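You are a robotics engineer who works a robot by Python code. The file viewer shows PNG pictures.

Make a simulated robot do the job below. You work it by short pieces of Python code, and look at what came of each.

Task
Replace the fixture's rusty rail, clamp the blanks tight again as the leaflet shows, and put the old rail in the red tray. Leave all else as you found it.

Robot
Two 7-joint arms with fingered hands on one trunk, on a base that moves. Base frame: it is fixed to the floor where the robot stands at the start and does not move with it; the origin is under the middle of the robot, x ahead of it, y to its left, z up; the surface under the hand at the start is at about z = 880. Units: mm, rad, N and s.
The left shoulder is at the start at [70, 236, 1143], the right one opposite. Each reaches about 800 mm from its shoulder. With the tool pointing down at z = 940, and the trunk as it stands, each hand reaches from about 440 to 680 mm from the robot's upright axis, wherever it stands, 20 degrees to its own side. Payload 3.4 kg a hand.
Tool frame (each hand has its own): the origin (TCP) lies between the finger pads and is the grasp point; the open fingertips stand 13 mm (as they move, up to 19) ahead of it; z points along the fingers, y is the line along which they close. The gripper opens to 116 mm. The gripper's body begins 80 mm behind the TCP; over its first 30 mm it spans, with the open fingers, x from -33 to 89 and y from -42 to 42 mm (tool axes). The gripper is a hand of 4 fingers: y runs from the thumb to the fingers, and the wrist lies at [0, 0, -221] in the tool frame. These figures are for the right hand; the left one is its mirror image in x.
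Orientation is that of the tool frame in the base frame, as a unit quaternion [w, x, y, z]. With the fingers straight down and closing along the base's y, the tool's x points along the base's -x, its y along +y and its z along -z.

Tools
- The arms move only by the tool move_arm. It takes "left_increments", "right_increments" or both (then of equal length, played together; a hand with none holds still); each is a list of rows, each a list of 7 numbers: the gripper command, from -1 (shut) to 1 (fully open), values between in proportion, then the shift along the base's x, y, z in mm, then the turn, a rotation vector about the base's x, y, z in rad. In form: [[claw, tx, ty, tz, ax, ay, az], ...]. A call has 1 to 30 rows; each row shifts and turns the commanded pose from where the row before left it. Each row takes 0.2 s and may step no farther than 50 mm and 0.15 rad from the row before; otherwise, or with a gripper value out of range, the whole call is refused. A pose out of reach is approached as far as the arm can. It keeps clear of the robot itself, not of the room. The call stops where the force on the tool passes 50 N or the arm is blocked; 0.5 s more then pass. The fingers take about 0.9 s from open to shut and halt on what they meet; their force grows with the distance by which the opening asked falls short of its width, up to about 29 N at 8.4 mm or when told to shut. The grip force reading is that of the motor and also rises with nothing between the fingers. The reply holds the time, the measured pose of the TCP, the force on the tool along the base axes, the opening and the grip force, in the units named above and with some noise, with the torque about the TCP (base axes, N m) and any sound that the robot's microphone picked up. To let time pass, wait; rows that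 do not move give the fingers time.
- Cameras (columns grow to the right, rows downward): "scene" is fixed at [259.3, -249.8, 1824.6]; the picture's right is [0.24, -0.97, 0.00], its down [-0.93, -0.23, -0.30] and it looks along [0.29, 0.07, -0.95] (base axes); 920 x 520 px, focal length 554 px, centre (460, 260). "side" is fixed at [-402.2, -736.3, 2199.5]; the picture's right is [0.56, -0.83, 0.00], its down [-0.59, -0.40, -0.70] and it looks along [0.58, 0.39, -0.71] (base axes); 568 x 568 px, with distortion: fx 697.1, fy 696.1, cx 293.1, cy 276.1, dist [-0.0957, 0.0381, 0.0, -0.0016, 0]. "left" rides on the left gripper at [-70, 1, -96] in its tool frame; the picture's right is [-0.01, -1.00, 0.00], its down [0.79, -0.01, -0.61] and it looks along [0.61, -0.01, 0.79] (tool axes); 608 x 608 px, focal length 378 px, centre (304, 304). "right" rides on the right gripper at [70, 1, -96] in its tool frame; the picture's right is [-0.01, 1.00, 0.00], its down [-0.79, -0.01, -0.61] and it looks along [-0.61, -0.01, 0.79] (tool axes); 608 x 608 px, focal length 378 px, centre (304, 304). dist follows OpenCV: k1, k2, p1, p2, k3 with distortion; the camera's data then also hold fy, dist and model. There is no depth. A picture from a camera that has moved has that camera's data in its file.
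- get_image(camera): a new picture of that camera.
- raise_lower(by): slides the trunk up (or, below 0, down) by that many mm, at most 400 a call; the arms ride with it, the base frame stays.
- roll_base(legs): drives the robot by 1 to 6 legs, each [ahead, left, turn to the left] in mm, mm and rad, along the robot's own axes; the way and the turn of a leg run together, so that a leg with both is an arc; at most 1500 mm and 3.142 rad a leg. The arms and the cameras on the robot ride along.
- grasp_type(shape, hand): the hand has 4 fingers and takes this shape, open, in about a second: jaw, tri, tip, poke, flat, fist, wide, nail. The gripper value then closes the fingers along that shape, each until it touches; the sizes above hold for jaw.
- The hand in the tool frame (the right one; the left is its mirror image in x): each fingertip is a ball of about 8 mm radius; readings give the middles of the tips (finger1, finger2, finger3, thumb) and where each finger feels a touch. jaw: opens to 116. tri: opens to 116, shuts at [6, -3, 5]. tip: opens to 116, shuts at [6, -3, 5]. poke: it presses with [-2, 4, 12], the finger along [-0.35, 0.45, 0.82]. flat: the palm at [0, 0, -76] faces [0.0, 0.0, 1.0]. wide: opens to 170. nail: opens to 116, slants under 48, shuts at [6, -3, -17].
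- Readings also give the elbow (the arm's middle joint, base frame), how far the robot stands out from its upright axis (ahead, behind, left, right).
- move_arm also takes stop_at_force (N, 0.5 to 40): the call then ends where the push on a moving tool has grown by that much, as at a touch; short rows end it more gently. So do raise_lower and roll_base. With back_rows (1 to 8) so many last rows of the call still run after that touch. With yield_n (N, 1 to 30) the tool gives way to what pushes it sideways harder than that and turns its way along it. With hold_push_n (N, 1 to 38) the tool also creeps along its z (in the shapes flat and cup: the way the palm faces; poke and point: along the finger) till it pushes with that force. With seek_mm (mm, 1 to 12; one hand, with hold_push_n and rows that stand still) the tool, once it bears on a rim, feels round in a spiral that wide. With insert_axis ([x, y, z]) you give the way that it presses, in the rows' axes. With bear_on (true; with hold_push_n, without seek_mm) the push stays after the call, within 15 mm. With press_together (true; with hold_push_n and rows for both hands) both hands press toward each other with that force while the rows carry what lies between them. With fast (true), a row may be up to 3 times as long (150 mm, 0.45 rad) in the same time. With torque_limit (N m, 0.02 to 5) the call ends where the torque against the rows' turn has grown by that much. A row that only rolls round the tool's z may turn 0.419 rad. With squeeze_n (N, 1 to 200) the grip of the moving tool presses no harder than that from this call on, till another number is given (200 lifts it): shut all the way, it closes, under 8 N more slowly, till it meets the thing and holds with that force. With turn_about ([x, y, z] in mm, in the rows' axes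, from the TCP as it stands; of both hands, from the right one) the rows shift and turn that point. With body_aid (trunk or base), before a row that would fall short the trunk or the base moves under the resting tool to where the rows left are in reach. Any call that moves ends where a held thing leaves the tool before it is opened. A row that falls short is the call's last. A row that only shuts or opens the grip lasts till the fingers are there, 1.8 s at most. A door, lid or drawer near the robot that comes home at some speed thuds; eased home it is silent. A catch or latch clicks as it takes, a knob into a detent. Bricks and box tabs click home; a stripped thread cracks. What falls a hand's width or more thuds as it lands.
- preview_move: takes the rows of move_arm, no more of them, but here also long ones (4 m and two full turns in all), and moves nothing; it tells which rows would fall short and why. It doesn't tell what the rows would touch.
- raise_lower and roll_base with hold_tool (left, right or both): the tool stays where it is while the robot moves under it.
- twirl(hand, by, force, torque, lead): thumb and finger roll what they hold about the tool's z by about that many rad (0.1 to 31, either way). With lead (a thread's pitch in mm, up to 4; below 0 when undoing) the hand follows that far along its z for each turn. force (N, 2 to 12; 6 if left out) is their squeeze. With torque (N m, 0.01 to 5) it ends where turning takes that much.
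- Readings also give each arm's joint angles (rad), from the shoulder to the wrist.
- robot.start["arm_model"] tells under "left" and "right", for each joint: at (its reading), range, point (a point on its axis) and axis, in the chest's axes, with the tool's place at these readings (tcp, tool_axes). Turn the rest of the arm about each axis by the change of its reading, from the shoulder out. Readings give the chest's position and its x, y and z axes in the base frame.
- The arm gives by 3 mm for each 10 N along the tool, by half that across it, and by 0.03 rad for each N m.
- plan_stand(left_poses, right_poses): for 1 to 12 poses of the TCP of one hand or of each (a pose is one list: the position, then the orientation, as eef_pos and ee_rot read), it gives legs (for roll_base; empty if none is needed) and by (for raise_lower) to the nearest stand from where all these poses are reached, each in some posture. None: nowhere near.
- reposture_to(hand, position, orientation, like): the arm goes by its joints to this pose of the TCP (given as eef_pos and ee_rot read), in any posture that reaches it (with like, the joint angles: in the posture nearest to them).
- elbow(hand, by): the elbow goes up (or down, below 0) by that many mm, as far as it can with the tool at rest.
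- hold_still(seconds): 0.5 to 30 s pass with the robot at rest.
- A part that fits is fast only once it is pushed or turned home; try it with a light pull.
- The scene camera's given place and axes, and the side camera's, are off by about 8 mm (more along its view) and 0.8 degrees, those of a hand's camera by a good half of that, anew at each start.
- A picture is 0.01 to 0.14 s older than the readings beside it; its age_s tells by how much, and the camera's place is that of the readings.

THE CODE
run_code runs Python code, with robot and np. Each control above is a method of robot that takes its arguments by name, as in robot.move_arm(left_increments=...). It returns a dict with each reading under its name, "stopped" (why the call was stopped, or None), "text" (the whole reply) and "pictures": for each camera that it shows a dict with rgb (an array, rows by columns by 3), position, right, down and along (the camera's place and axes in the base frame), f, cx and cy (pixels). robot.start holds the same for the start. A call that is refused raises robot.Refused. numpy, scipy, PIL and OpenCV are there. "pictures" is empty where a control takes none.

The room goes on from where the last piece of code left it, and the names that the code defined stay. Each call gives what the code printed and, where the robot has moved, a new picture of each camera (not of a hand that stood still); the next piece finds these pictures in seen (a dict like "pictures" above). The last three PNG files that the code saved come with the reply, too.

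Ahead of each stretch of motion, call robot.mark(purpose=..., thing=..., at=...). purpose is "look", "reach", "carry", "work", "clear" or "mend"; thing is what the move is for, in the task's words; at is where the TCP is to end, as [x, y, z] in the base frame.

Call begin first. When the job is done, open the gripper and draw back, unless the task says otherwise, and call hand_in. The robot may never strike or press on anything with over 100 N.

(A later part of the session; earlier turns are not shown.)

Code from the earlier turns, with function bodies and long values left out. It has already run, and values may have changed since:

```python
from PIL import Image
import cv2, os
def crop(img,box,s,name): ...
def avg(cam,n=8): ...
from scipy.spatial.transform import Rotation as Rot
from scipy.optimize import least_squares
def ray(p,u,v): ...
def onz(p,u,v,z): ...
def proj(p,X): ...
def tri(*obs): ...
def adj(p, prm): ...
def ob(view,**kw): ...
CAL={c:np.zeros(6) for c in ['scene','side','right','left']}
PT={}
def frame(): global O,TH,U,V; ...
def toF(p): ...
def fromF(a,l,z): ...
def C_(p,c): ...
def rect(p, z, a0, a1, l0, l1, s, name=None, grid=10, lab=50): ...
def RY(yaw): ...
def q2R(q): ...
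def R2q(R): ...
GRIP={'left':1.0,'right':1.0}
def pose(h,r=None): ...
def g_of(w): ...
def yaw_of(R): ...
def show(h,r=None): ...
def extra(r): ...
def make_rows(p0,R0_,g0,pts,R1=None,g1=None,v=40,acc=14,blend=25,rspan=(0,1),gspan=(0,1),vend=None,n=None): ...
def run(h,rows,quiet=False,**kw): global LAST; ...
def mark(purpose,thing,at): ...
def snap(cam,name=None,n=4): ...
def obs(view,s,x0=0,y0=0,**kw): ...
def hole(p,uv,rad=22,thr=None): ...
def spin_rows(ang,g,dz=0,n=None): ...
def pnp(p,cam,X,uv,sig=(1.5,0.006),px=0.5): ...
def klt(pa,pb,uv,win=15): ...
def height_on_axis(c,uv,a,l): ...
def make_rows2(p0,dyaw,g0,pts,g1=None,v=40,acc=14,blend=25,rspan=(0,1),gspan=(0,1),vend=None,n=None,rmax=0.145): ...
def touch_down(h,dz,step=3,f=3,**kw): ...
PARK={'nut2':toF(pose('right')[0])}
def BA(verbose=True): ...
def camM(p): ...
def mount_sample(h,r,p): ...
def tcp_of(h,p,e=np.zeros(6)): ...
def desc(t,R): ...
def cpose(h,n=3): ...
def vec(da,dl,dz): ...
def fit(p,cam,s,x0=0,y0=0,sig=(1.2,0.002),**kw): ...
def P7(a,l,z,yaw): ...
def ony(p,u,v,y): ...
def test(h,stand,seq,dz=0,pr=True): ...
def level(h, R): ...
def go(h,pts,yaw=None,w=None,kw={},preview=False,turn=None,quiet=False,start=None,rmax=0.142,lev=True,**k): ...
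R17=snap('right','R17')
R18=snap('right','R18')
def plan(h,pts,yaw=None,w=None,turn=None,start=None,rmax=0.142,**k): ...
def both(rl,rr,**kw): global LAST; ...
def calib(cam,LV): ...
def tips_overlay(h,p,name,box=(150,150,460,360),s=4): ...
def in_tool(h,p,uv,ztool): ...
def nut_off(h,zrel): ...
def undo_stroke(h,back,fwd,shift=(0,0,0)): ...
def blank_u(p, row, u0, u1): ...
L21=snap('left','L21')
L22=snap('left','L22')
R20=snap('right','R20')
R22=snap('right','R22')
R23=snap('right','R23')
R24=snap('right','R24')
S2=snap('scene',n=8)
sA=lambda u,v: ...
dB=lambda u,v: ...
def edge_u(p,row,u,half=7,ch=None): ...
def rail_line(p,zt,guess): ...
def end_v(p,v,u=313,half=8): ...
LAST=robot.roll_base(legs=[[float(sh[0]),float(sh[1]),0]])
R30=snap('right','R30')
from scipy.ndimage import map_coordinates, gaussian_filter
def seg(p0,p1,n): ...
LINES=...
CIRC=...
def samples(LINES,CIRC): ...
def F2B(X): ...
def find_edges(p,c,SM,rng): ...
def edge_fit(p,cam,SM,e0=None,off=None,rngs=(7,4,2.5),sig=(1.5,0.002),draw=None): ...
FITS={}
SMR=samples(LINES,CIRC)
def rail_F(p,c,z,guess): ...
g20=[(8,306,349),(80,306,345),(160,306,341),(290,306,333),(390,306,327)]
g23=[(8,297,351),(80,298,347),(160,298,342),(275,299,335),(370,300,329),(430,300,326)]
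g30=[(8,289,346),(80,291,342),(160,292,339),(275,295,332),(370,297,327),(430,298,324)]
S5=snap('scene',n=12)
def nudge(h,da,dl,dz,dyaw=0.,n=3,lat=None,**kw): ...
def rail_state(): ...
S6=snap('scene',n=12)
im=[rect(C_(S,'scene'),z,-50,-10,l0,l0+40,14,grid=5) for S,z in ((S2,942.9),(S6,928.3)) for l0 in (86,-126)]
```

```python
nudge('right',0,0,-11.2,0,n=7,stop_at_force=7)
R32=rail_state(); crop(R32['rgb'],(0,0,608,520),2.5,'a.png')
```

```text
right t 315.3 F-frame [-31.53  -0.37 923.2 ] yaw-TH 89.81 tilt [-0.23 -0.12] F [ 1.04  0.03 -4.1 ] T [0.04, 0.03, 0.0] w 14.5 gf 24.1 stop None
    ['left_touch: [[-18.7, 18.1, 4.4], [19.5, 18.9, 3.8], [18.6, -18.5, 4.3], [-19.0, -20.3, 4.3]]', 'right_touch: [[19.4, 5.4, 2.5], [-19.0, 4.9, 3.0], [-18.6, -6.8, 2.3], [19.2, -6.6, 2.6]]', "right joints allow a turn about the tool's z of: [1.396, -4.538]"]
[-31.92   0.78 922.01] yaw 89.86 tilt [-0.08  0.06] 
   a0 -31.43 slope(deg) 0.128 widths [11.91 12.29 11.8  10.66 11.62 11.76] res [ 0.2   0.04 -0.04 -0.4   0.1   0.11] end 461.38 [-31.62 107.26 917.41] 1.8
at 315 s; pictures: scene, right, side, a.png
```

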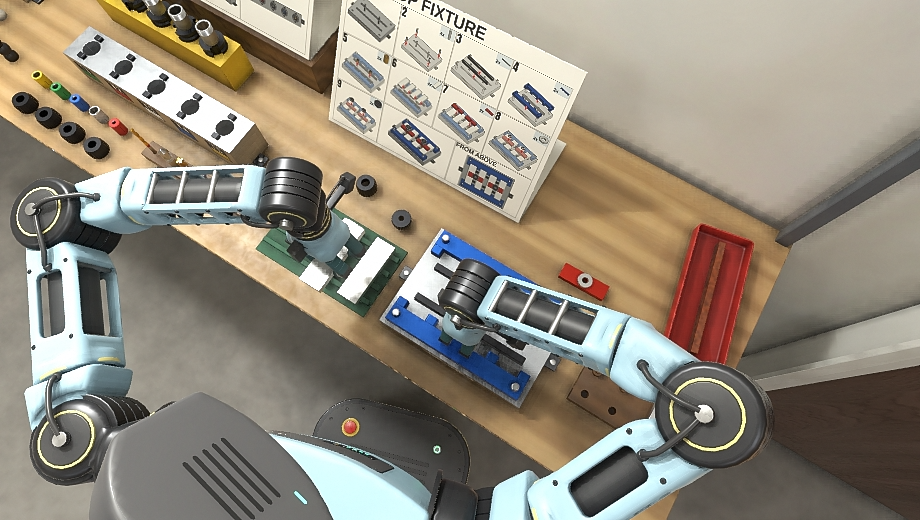

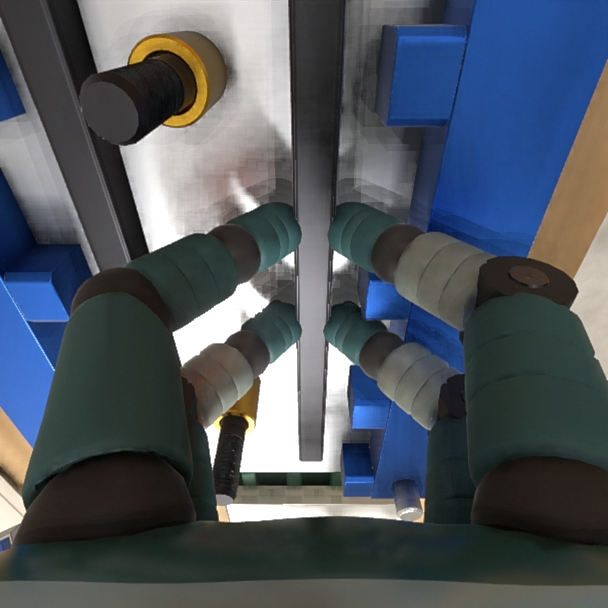

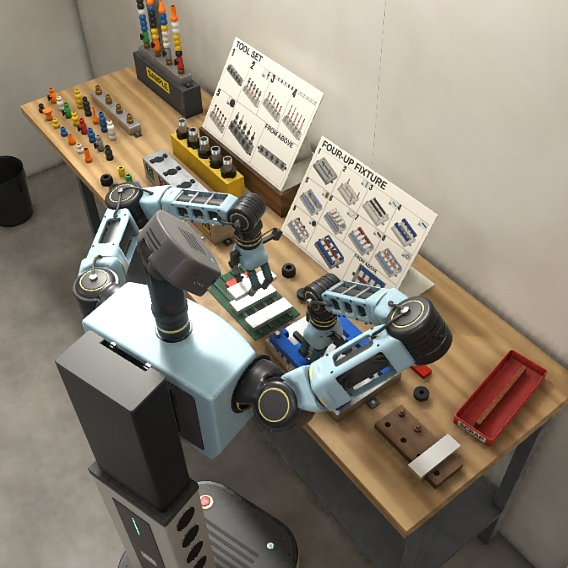

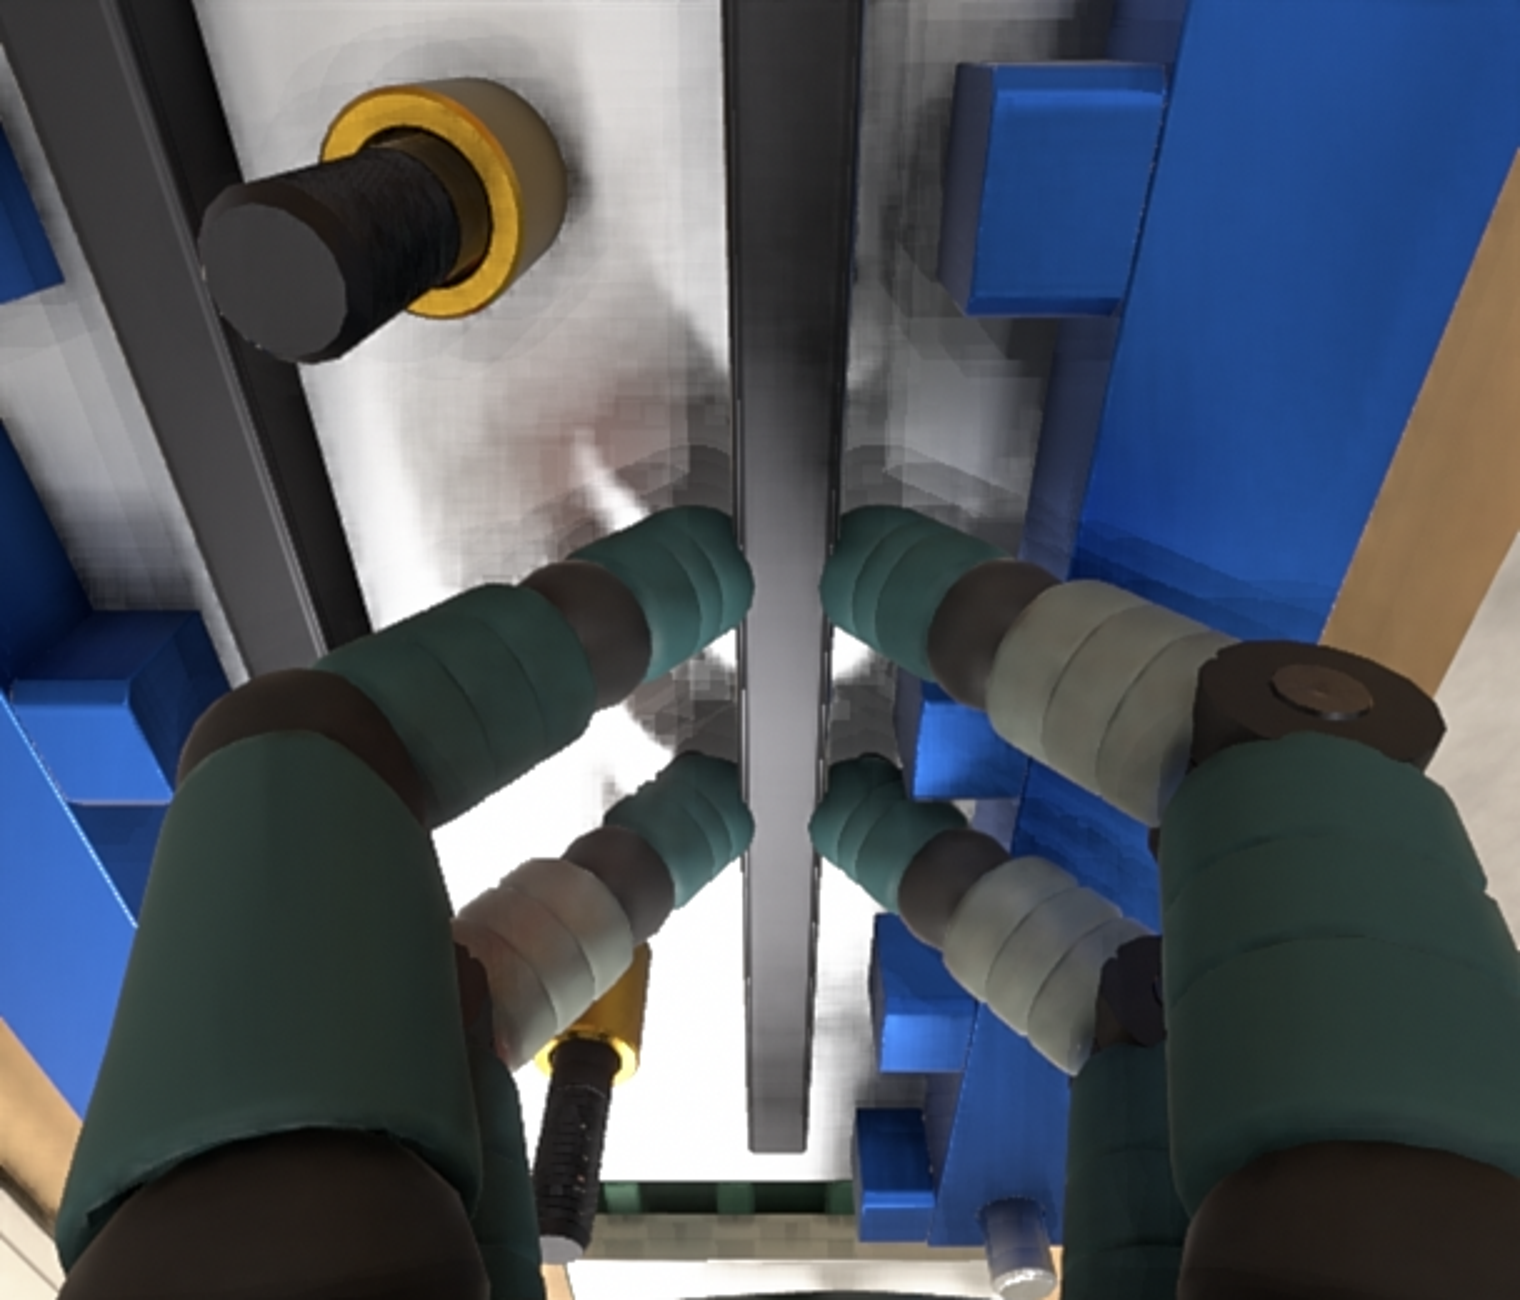

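```python
mark('work','new rail',(-31.5,0.5,921))
nudge('right',0,0,-2.4,0,n=3,stop_at_force=9)
R33=rail_state()
```

```text
right t 316.0 F-frame [-31.34  -0.31 923.4 ] yaw-TH 89.72 tilt [0. 0.] F [ 1.17 -0.99  2.8 ] T [0.1, -0.01, 0.0] w 14.6 gf 24.0 stop None
    ['left_touch: [[-19.1, 17.8, 3.6], [19.4, 18.6, 4.6], [18.5, -18.8, 3.2], [-18.5, -20.0, 4.0]]', 'right_touch: [[19.1, 5.4, 3.0], [-19.3, 5.1, 3.3], [-19.1, -7.8, 5.1], [19.2, -7.3, 2.6]]', "right joints allow a turn about the tool's z of: [1.396, -4.712]"]
[-31.82   0.55 921.73] yaw 89.93 tilt [-0.02  0.17] 
   a0 -31.29 slope(deg) 0.069 widths [11.99 12.19 11.78 10.81 11.62 11.66] res [ 0.23  0.07 -0.09 -0.45  0.11  0.13] end 462.33 [-31.67 108.27 917.13] 2.3
at 316 s; pictures: scene, side
```

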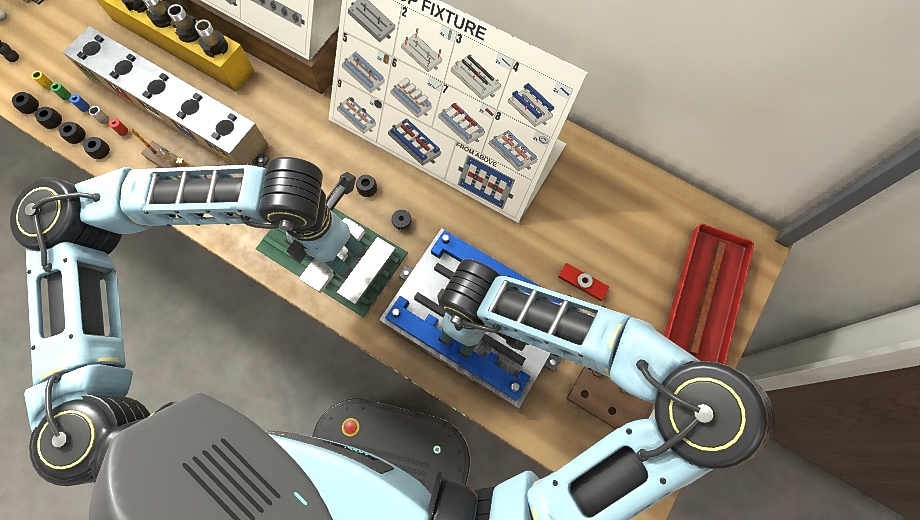

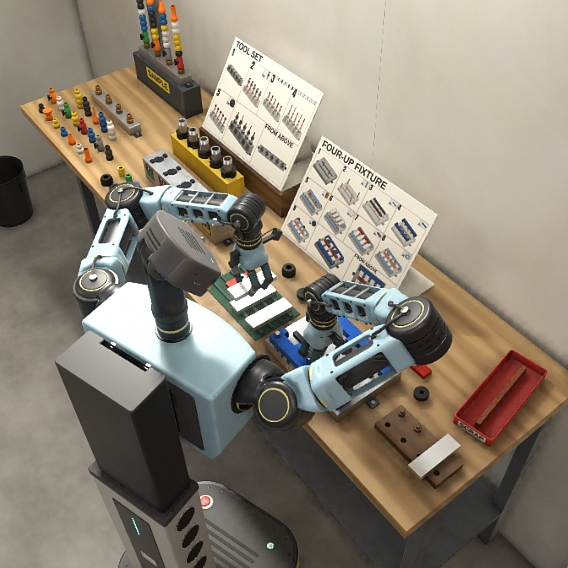

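```python
mark('clear','new rail',(-29,0,1000))
run('right',[[g_of(14.5)]+vec(2.0,0,2.0)+[0,0,0],[g_of(14.5)]+vec(0.6,0,3)+[0,0,0],[g_of(14.5)]+vec(0,0,8)+[0,0,0],[g_of(14.5)]+vec(0,0,14)+[0,0,0]])
R34=snap('right'); e,c,res,ed=edge_fit(R34,'right',SMR,rngs=(9,5,2.5)); ev=end_v(R34,412,u=315,half=9)
print(desc(*tcp_of('right',R34,e)),rail_F(R34,c,917.5,g20),ev,toF(onz(c,312,ev,917.5)))
crop(R34['rgb'],(0,0,608,520),2.5,'a.png')
```

```text
right t 317.5 F-frame [-29.44  -0.95 944.3 ] yaw-TH 89.81 tilt [-0.13 -0.19] F [-0.53  0.67 -0.6 ] T [-0.02, 0.02, 0.01] w 14.0 gf 0.1 stop None
    ['left_touch: [[-18.6, 17.8, 3.8], [19.8, 19.1, 4.7], [19.2, -18.7, 4.1], [-19.5, -19.7, 4.4]]', "right joints allow a turn about the tool's z of: [1.396, -4.538]"]
[-29.61   0.55 945.25] yaw 89.84 tilt [-0.03 -0.04] a0 -31.40 slope(deg) 0.226 widths [11.36 11.21 11.17 11.61 11.39] res [ 0.08 -0.07 -0.12  0.15 -0.05] 421.6108429261047 [-29.64 106.81 917.5 ]
at 317 s; pictures: scene, right, side, a.png
```

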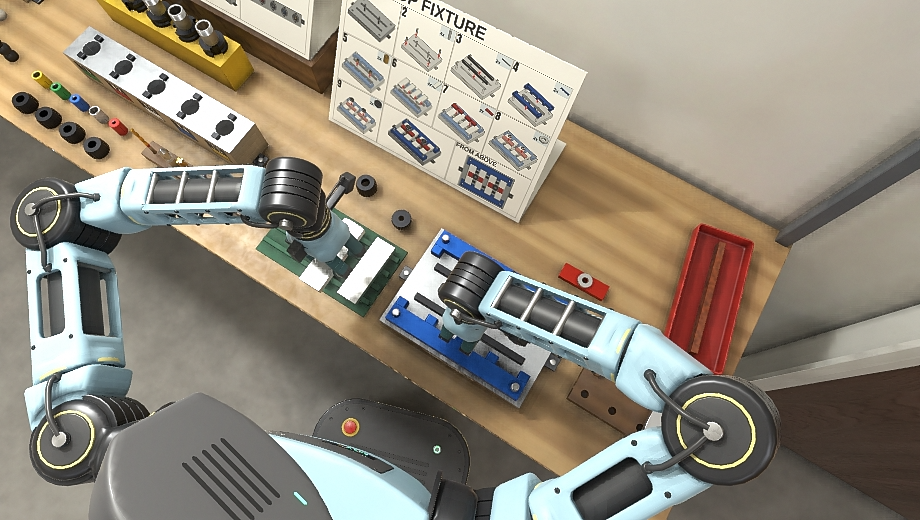

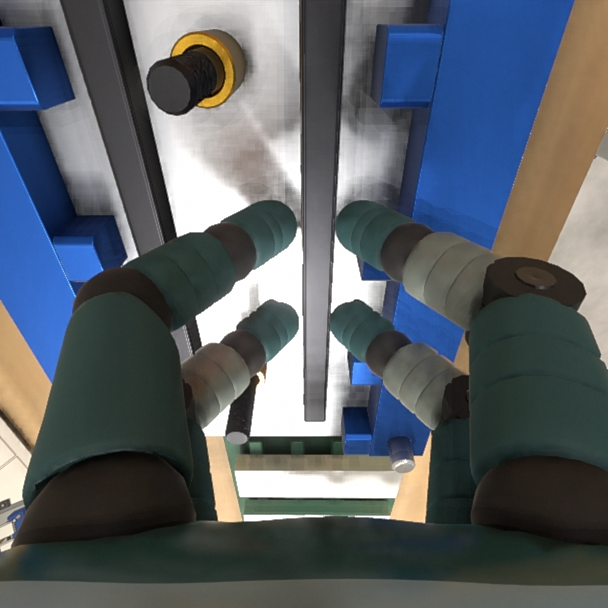

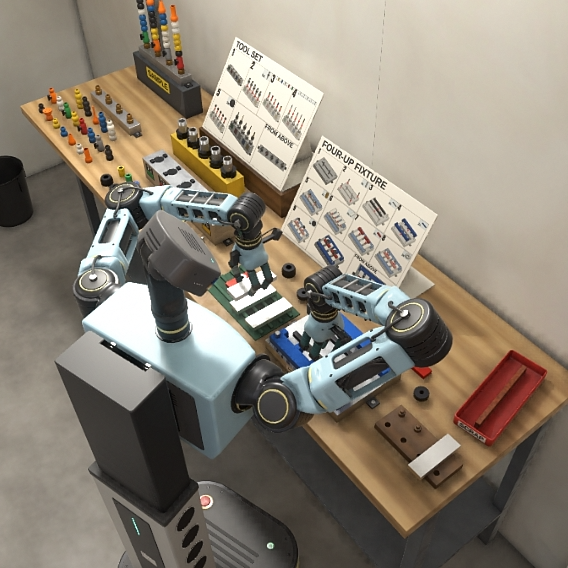

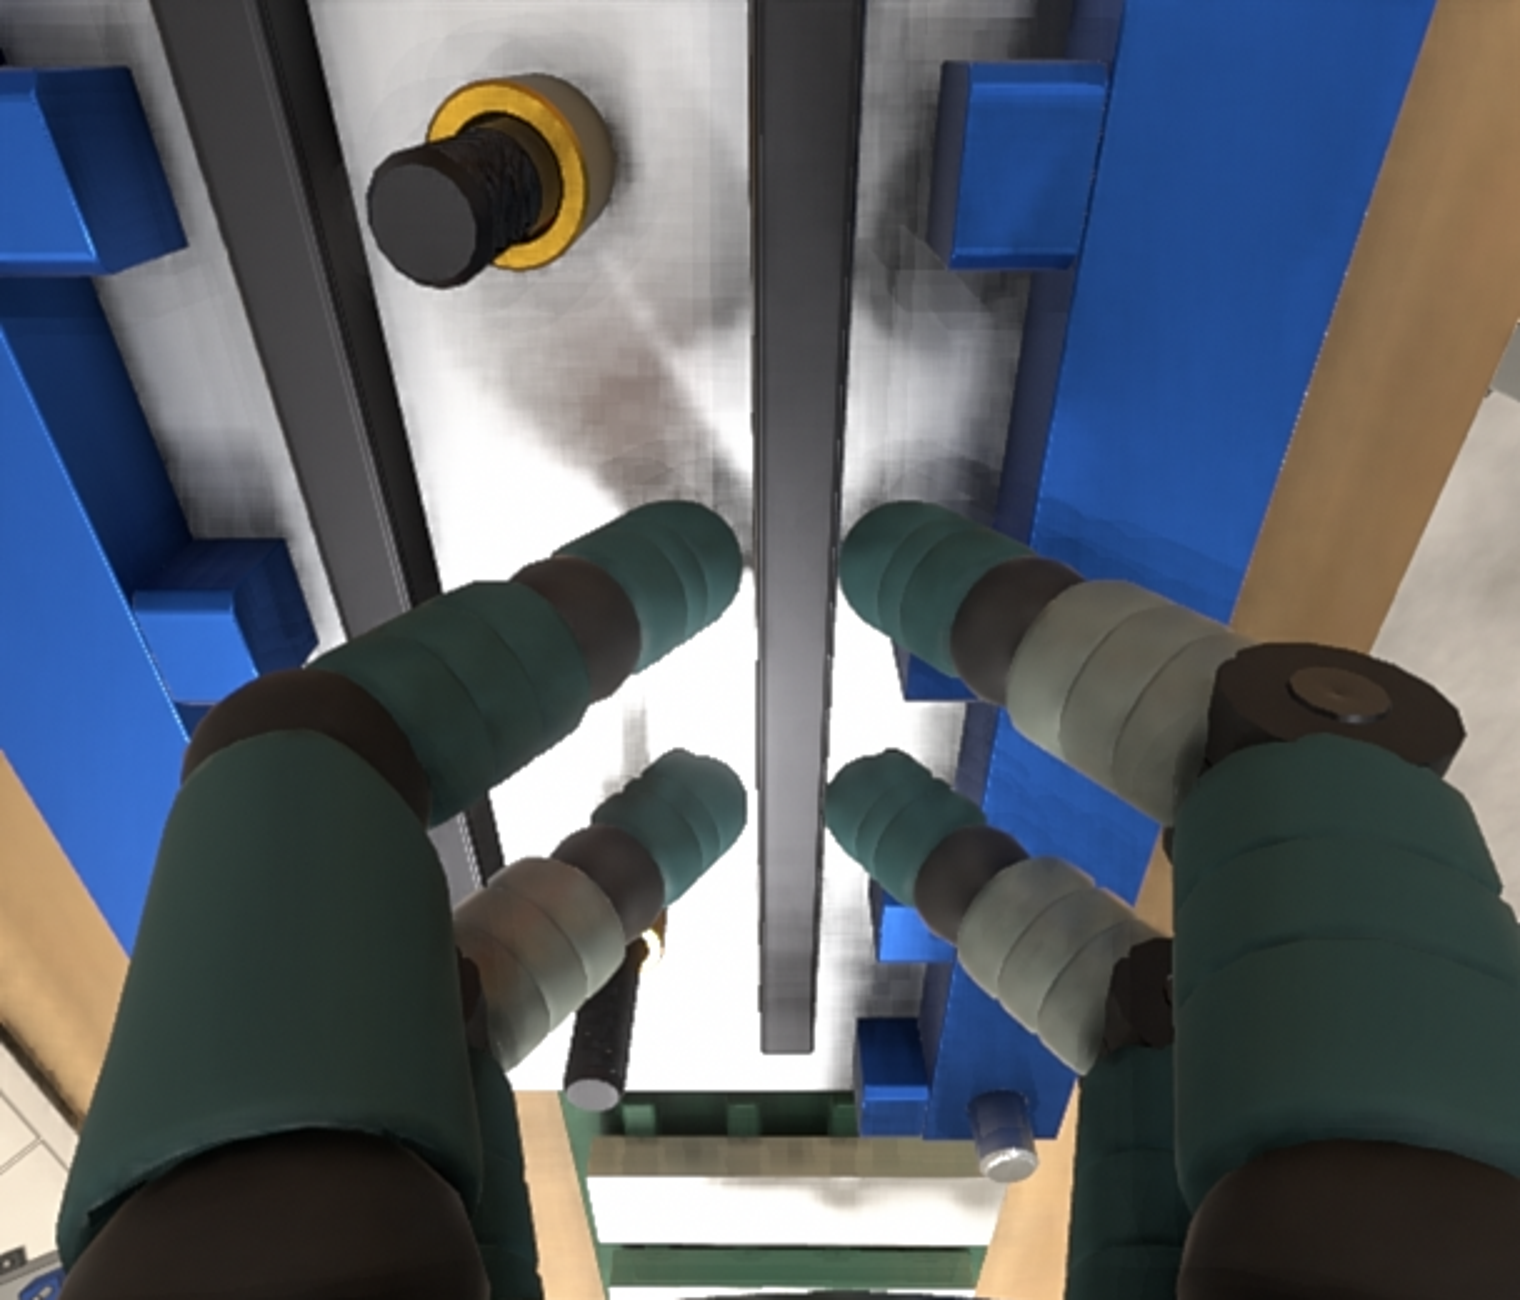

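```python
import inspect
print(GRIP, PARK)
show('left'); show('right')
```

```text
{'left': -1.0, 'right': -0.75} {'nut2': array([  96.77, -200.05,  893.9 ]), 'strap2': array([ 151.13, -125.64,  893.28]), 'b4': array([   1.22, -334.39,  911.04]), 'nut1': array([ 79.06, 210.38, 895.22]), 'strap1': array([-19.46, 345.08, 905.99]), 'b1': array([-34.54, 275.15, 904.28]), 'b2': array([-36.17, 206.87, 904.75])}
left t 317.5 F-frame [ -57.67  236.63 1000.9 ] yaw-TH 0.15 tilt [0.09 0.13] F [ 0.44  0.25 -1.4 ] T [-0.01, -0.01, 0.01] w 34.4 gf 23.9 stop None
right t 317.5 F-frame [-29.44  -0.95 944.3 ] yaw-TH 89.81 tilt [-0.13 -0.19] F [-0.53  0.67 -0.6 ] T [-0.02, 0.02, 0.01] w 14.0 gf 0.1 stop None
at 317 s; pictures: none, as the robot has not moved
```

```python
S=snap('scene'); crop(S['rgb'],(0,0,920,520),1.5,'a.png')
Lp=snap('left'); Image.fromarray(Lp['rgb']).save('b.png')
Sd=snap('side'); crop(Sd['rgb'],(0,0,568,568),1.6,'c.png')
```

```text
at 317 s; pictures: a.png, b.png, c.png
```

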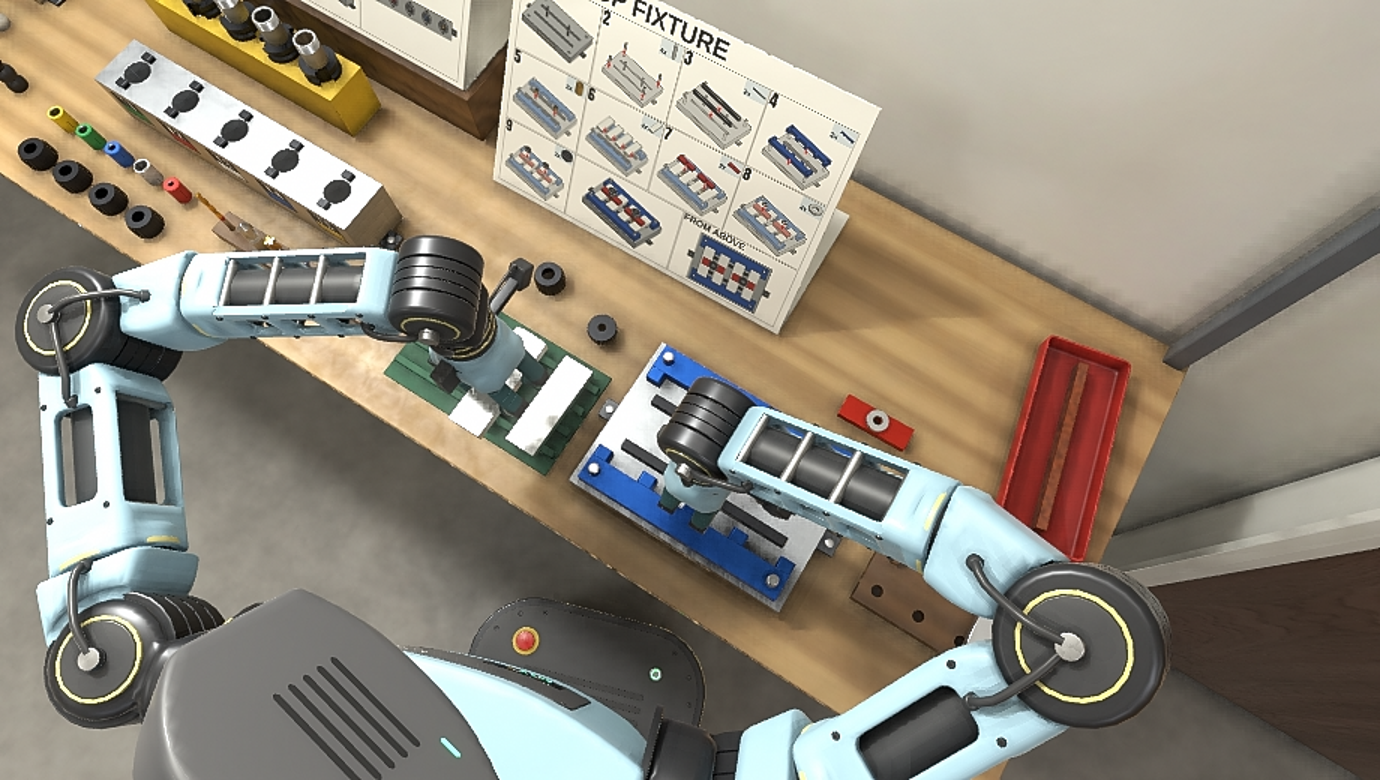

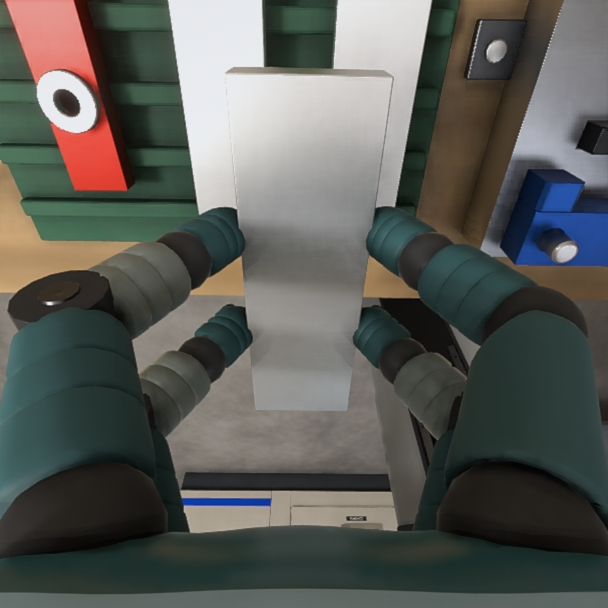

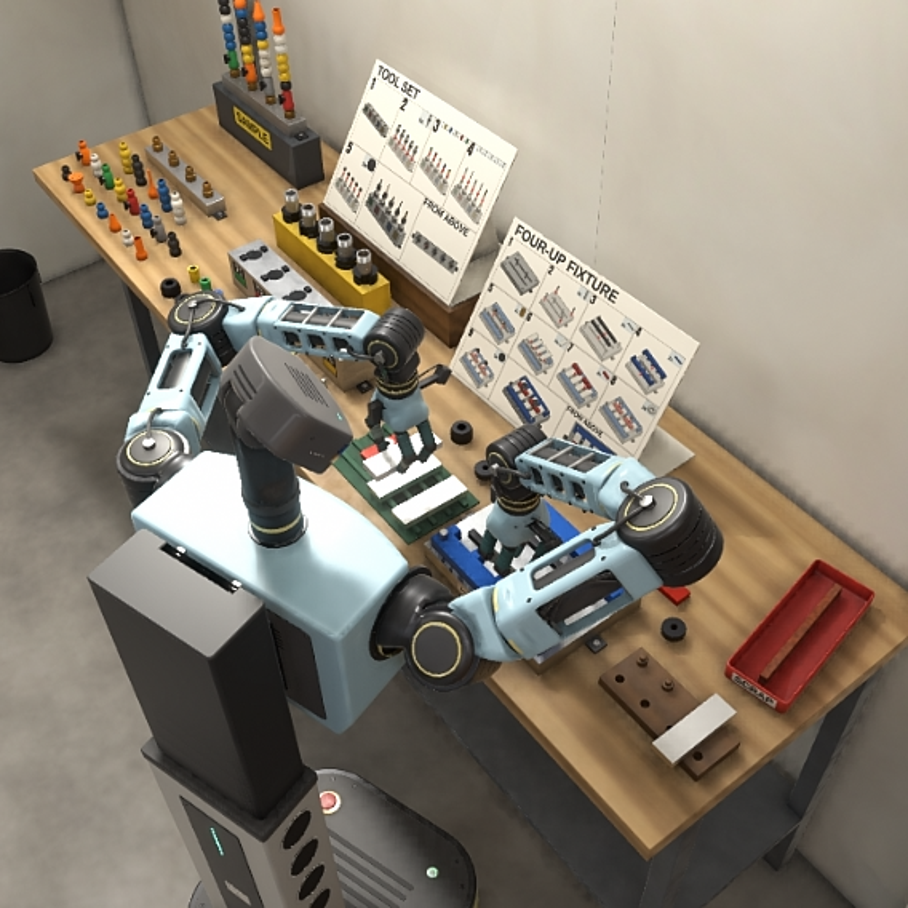

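```python
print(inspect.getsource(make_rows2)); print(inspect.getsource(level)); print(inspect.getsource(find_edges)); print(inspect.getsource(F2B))
print({k:np.round(toF(v),1).tolist() for k,v in PT.items()})
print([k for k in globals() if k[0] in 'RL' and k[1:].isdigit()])
Image.fromarray(np.hstack([L21['rgb'],L22['rgb']])).save('a.png')
Image.fromarray(np.hstack([R17['rgb'],R18['rgb']])).save('b.png')
print(LAST['right_shape'] if 'right_shape' in LAST else [k for k in LAST])
```

```text
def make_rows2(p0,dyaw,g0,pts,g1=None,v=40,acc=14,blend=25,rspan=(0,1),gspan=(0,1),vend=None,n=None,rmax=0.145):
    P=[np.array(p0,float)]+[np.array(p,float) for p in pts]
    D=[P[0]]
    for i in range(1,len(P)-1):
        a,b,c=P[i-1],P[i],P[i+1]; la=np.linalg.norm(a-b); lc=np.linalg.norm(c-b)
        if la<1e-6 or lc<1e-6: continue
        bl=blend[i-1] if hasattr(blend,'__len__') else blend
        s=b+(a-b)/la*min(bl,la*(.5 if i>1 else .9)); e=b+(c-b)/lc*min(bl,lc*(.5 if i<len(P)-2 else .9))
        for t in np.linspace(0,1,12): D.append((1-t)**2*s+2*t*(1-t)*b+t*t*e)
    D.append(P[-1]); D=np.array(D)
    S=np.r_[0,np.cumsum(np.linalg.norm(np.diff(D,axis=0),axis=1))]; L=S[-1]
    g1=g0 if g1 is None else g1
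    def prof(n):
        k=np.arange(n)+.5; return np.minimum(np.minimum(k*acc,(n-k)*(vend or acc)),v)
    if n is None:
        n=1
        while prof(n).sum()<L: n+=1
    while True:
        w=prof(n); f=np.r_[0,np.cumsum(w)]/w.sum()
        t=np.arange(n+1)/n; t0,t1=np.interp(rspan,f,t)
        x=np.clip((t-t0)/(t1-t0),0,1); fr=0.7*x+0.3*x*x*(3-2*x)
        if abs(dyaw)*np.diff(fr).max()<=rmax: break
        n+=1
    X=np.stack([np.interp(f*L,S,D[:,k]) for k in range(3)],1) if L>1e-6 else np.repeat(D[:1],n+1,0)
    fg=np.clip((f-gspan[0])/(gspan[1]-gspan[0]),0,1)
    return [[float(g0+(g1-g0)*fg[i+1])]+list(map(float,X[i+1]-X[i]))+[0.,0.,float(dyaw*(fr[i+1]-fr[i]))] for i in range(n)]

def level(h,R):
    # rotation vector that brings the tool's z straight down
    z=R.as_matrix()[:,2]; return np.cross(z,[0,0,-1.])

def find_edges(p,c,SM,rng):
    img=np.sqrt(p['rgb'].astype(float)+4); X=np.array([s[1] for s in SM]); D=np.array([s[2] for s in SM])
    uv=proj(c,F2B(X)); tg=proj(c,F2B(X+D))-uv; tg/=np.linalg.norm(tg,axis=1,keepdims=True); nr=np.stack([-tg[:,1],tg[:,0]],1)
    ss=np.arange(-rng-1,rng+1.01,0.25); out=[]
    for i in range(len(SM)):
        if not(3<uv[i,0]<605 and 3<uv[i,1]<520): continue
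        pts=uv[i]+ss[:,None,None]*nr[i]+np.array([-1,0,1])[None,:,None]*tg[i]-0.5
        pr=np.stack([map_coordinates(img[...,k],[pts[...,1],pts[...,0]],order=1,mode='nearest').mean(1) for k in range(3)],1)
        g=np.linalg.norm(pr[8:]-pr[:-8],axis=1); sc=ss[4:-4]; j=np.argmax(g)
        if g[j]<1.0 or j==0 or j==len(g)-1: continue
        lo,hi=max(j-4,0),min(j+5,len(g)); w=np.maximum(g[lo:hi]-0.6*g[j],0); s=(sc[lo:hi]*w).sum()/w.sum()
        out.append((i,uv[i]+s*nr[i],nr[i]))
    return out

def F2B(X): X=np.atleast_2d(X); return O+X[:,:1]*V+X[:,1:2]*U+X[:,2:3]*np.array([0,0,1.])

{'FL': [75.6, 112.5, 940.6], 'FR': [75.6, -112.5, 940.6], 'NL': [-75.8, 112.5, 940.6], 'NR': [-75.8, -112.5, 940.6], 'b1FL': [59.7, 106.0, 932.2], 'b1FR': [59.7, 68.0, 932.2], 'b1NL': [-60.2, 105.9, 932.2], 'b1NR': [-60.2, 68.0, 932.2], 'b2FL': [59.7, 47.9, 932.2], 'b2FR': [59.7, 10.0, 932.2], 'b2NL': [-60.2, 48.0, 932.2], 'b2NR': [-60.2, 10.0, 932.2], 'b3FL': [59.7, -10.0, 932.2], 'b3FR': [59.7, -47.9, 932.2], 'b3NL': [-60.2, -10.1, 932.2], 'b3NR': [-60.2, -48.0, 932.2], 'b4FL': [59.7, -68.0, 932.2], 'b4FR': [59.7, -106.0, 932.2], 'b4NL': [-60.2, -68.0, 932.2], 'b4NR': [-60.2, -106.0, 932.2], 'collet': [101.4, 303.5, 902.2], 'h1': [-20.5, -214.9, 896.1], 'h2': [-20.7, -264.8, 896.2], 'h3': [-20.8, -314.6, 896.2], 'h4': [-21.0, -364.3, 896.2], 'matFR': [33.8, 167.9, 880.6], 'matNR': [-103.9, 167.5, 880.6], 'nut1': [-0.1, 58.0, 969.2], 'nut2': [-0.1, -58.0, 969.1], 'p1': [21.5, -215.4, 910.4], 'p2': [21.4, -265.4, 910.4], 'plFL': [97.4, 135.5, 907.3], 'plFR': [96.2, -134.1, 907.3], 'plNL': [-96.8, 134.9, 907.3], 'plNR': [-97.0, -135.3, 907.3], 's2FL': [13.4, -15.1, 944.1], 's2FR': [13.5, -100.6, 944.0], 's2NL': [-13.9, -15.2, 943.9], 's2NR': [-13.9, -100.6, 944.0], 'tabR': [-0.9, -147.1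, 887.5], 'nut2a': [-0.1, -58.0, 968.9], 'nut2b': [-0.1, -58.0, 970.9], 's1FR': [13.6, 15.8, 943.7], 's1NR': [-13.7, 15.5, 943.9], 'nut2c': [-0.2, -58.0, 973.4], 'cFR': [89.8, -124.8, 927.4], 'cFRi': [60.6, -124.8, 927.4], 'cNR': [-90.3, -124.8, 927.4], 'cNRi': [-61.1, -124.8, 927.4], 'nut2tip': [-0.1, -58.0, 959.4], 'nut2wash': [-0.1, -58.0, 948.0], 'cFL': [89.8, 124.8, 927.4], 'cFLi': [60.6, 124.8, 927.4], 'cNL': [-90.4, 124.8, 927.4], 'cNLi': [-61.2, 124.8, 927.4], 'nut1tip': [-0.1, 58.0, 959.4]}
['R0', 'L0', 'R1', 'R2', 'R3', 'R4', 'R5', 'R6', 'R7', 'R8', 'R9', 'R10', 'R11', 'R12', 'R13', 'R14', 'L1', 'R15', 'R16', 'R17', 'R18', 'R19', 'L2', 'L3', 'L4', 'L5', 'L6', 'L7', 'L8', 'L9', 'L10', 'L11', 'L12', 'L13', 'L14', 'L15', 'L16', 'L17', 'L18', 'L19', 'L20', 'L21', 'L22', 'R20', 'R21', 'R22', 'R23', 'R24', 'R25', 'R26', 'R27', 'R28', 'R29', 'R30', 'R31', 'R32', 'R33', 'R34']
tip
at 317 s; pictures: a.png, b.png
```

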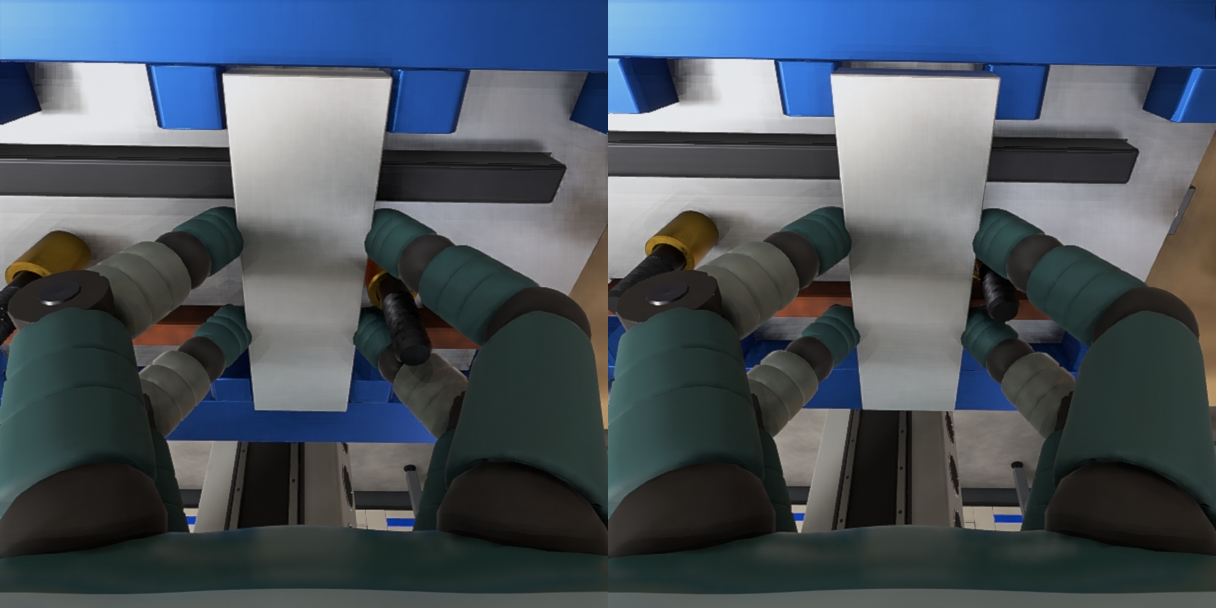

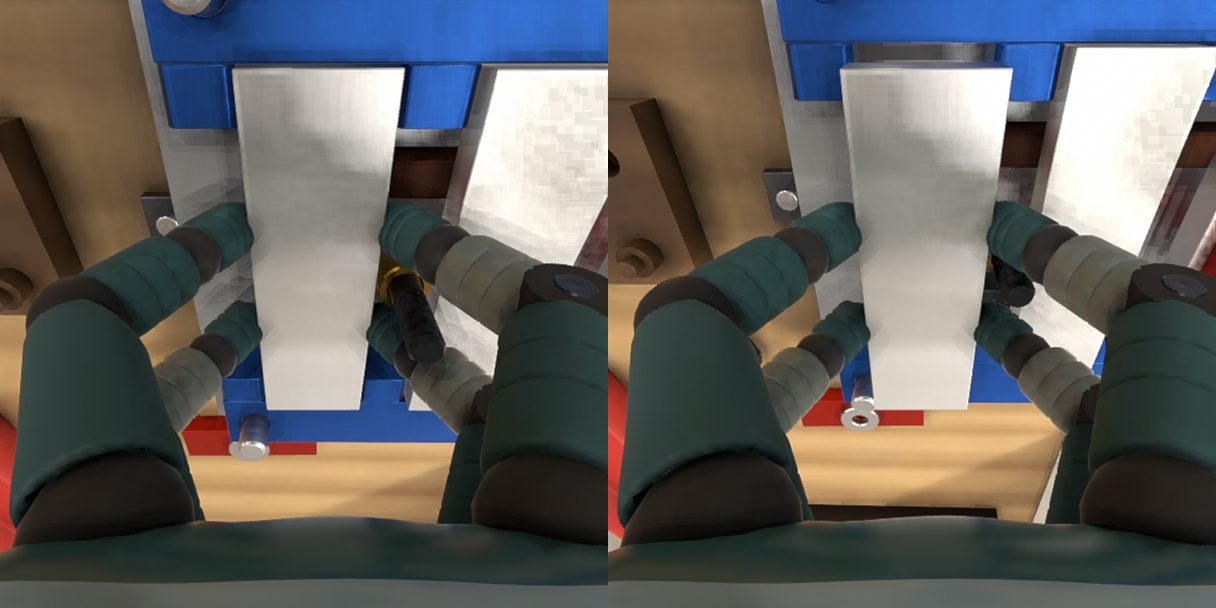

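```python
mark('reach','blank',(1.2,-334.4,911))
go('right',[(-29.5,0,1003),(1.2,-334.4,1003),(1.2,-334.4,935)],yaw=0.,w=54,blend=[35,55],rspan=(0.1,0.85),gspan=(0.15,0.7),vend=9)
R35=snap('right'); Image.fromarray(R35['rgb']).save('a.png')
```

```text
right t 322.2 F-frame [   2.64 -335.36  935.6 ] yaw-TH -0.10 tilt [-0.34 -0.05] F [ 0.31 -0.32  0.  ] T [-0.01, 0.01, -0.05] w 53.8 gf 0.1 stop None
    ['left_touch: [[-19.4, 18.4, 4.5], [19.2, 19.4, 4.7], [19.5, -19.4, 4.0], [-19.4, -19.4, 4.5]]', "right joints allow a turn about the tool's z of: [0.873, -4.887]"]
   by camera: [   2.27 -336.3   936.28] yaw -0.12 tilt [-0.51  0.07]
at 322 s; pictures: scene, right, side, a.png
```

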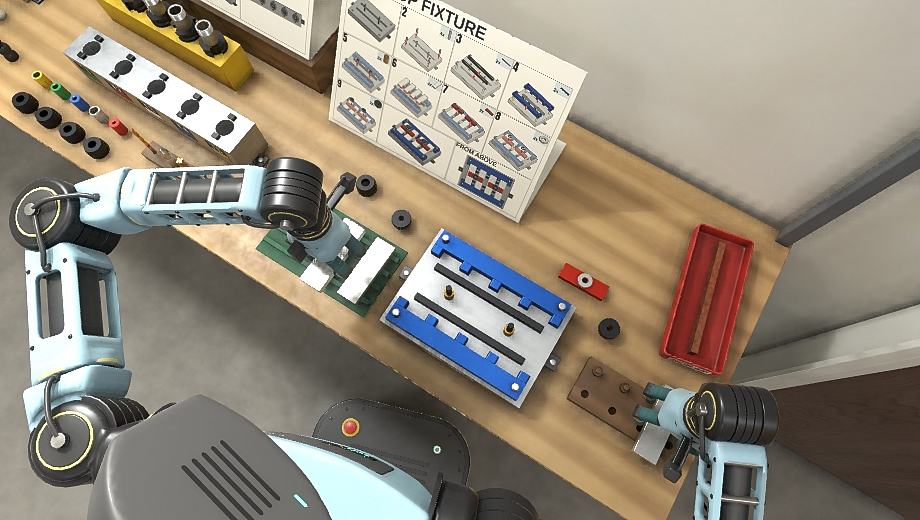

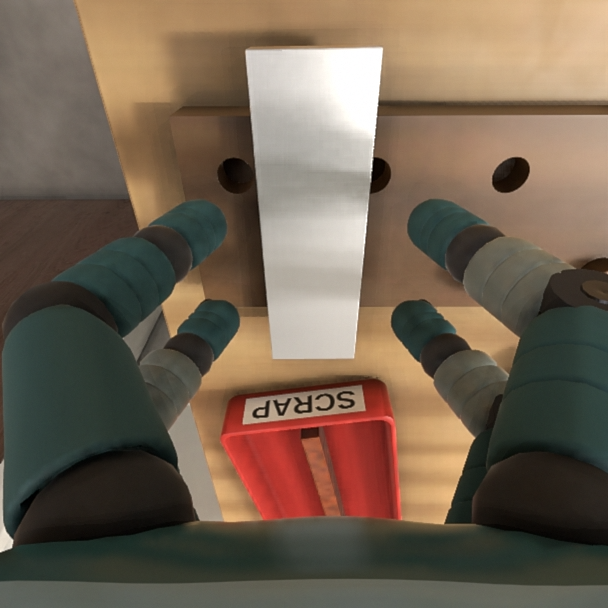

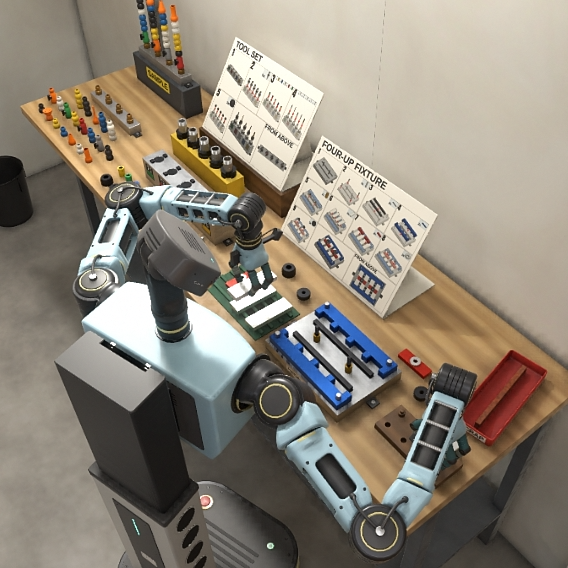

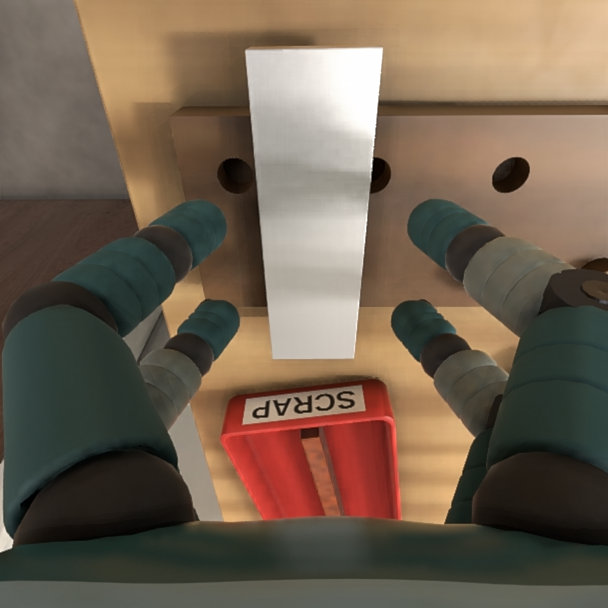

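```python
def tool_cam(h,p):
    t,R=tcp_of(h,p); c=dict(C_(p,h)); Ri=R.inv()
    c['position']=Ri.apply(c['position']-t)
    for k in('right','down','along'): c[k]=Ri.apply(c[k])
    return c
def edge_pts(p,uv,tg,rng,mode=0):
    img=np.sqrt(p['rgb'].astype(float)+4); tg=tg/np.linalg.norm(tg,axis=1,keepdims=True); nr=np.stack([-tg[:,1],tg[:,0]],1)
    ss=np.arange(-rng-1,rng+1.01,0.25); out=[]
    for i in range(len(uv)):
        if not(3<uv[i,0]<605 and 3<uv[i,1]<520): continue
        pts=uv[i]+ss[:,None,None]*nr[i]+np.array([-1,0,1])[None,:,None]*tg[i]-0.5
        pr=np.stack([map_coordinates(img[...,k],[pts[...,1],pts[...,0]],order=1,mode='nearest').mean(1) for k in range(3)],1)
        g=np.linalg.norm(pr[8:]-pr[:-8],axis=1); sc=ss[4:-4]; j=np.argmax(g)
        if g[j]<0.8 or j==0 or j==len(g)-1: continue
        lo,hi=max(j-4,0),min(j+5,len(g)); w=np.maximum(g[lo:hi]-0.6*g[j],0); s=(sc[lo:hi]*w).sum()/w.sum()
        out.append((i,uv[i]+s*nr[i],nr[i]))
    return out
def rect_pose(h,p,cor,Lx=120,Wy=38,draw=None,stilt=0.02):
    # cor: picture corners TL,TR,BR,BL of the top face -> pose in the tool frame (x,y,z,rx,ry,rz)
    c=tool_cam(h,p); sg=1 if h=='right' else -1
    Cn=np.array([[Lx/2,-Wy/2,0],[Lx/2,Wy/2,0],[-Lx/2,Wy/2,0],[-Lx/2,-Wy/2,0]])*[sg,sg,1]
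    T=lambda q,X: Rot.from_rotvec(q[3:]).apply(X)+q[:3]
    q=least_squares(lambda q: np.r_[(proj(c,T(q,Cn))-np.array(cor,float)).ravel(),q[3:5]/stilt],np.zeros(6),x_scale=[1,1,1,.01,.01,.01]).x
    X=[];D=[]
    for i in range(4):
        a,b=Cn[i],Cn[(i+1)%4]
        for s in np.linspace(.06,.94,24 if i%2 else 12): X.append(a+(b-a)*s); D.append((b-a)/np.linalg.norm(b-a))
    X=np.array(X);D=np.array(D)
    for rng in(2.5,1.75):
        uv=proj(c,T(q,X)); E=edge_pts(p,uv,proj(c,T(q,X+D))-uv,rng); ix=[e[0] for e in E]; m=np.array([e[1] for e in E]); n=np.array([e[2] for e in E])
        def f(q):
            r=((proj(c,T(q,X[ix]))-m)*n).sum(1)/.5; return np.r_[np.sign(r)*np.sqrt(np.log1p(r*r)+1e-14),q[3:5]/stilt]
        q=least_squares(f,q,x_scale=[1,1,1,.01,.01,.01]).x
    if draw:
        im=cv2.resize(p['rgb'],None,fx=2.5,fy=2.5,interpolation=cv2.INTER_CUBIC)[:1200,400:1150].copy()
        for u in proj(c,T(q,X)): cv2.circle(im,(int(u[0]*2.5-400),int(u[1]*2.5)),3,(0,255,0),1)
        for u in m: cv2.circle(im,(int(u[0]*2.5-400),int(u[1]*2.5)),1,(255,0,0),-1)
        Image.fromarray(im).save(draw)
    print('in tool: xyz',q[:3],'rot deg',np.degrees(q[3:]),'n',len(ix)); return q
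q=rect_pose('right',R35,[(246.5,49),(383,48),(354.5,358.5),(272.5,358.5)],draw='a.png')
q17=rect_pose('right',R17,[(233,69),(405,67),(360,409),(265,409)],draw='b.png')
q21=rect_pose('left',L21,[(223,74),(391,76),(346,410),(255,410)])
qL=rect_pose('left',Lp,[(225.5,72),(393,76),(347,410),(255,410)],draw='c.png')
```

```text
in tool: xyz [ 2.07 -0.2  27.47] rot deg [-0.23  0.01 -0.63] n 72
in tool: xyz [ 0.12 -0.23  0.1 ] rot deg [-0.09  0.06 -0.08] n 64
in tool: xyz [-0.8   0.51  0.64] rot deg [ 0.16 -0.05  0.27] n 64
in tool: xyz [-0.99  0.18  0.68] rot deg [-0.11 -0.17  0.36] n 60
at 322 s; pictures: a.png, b.png, c.png
```

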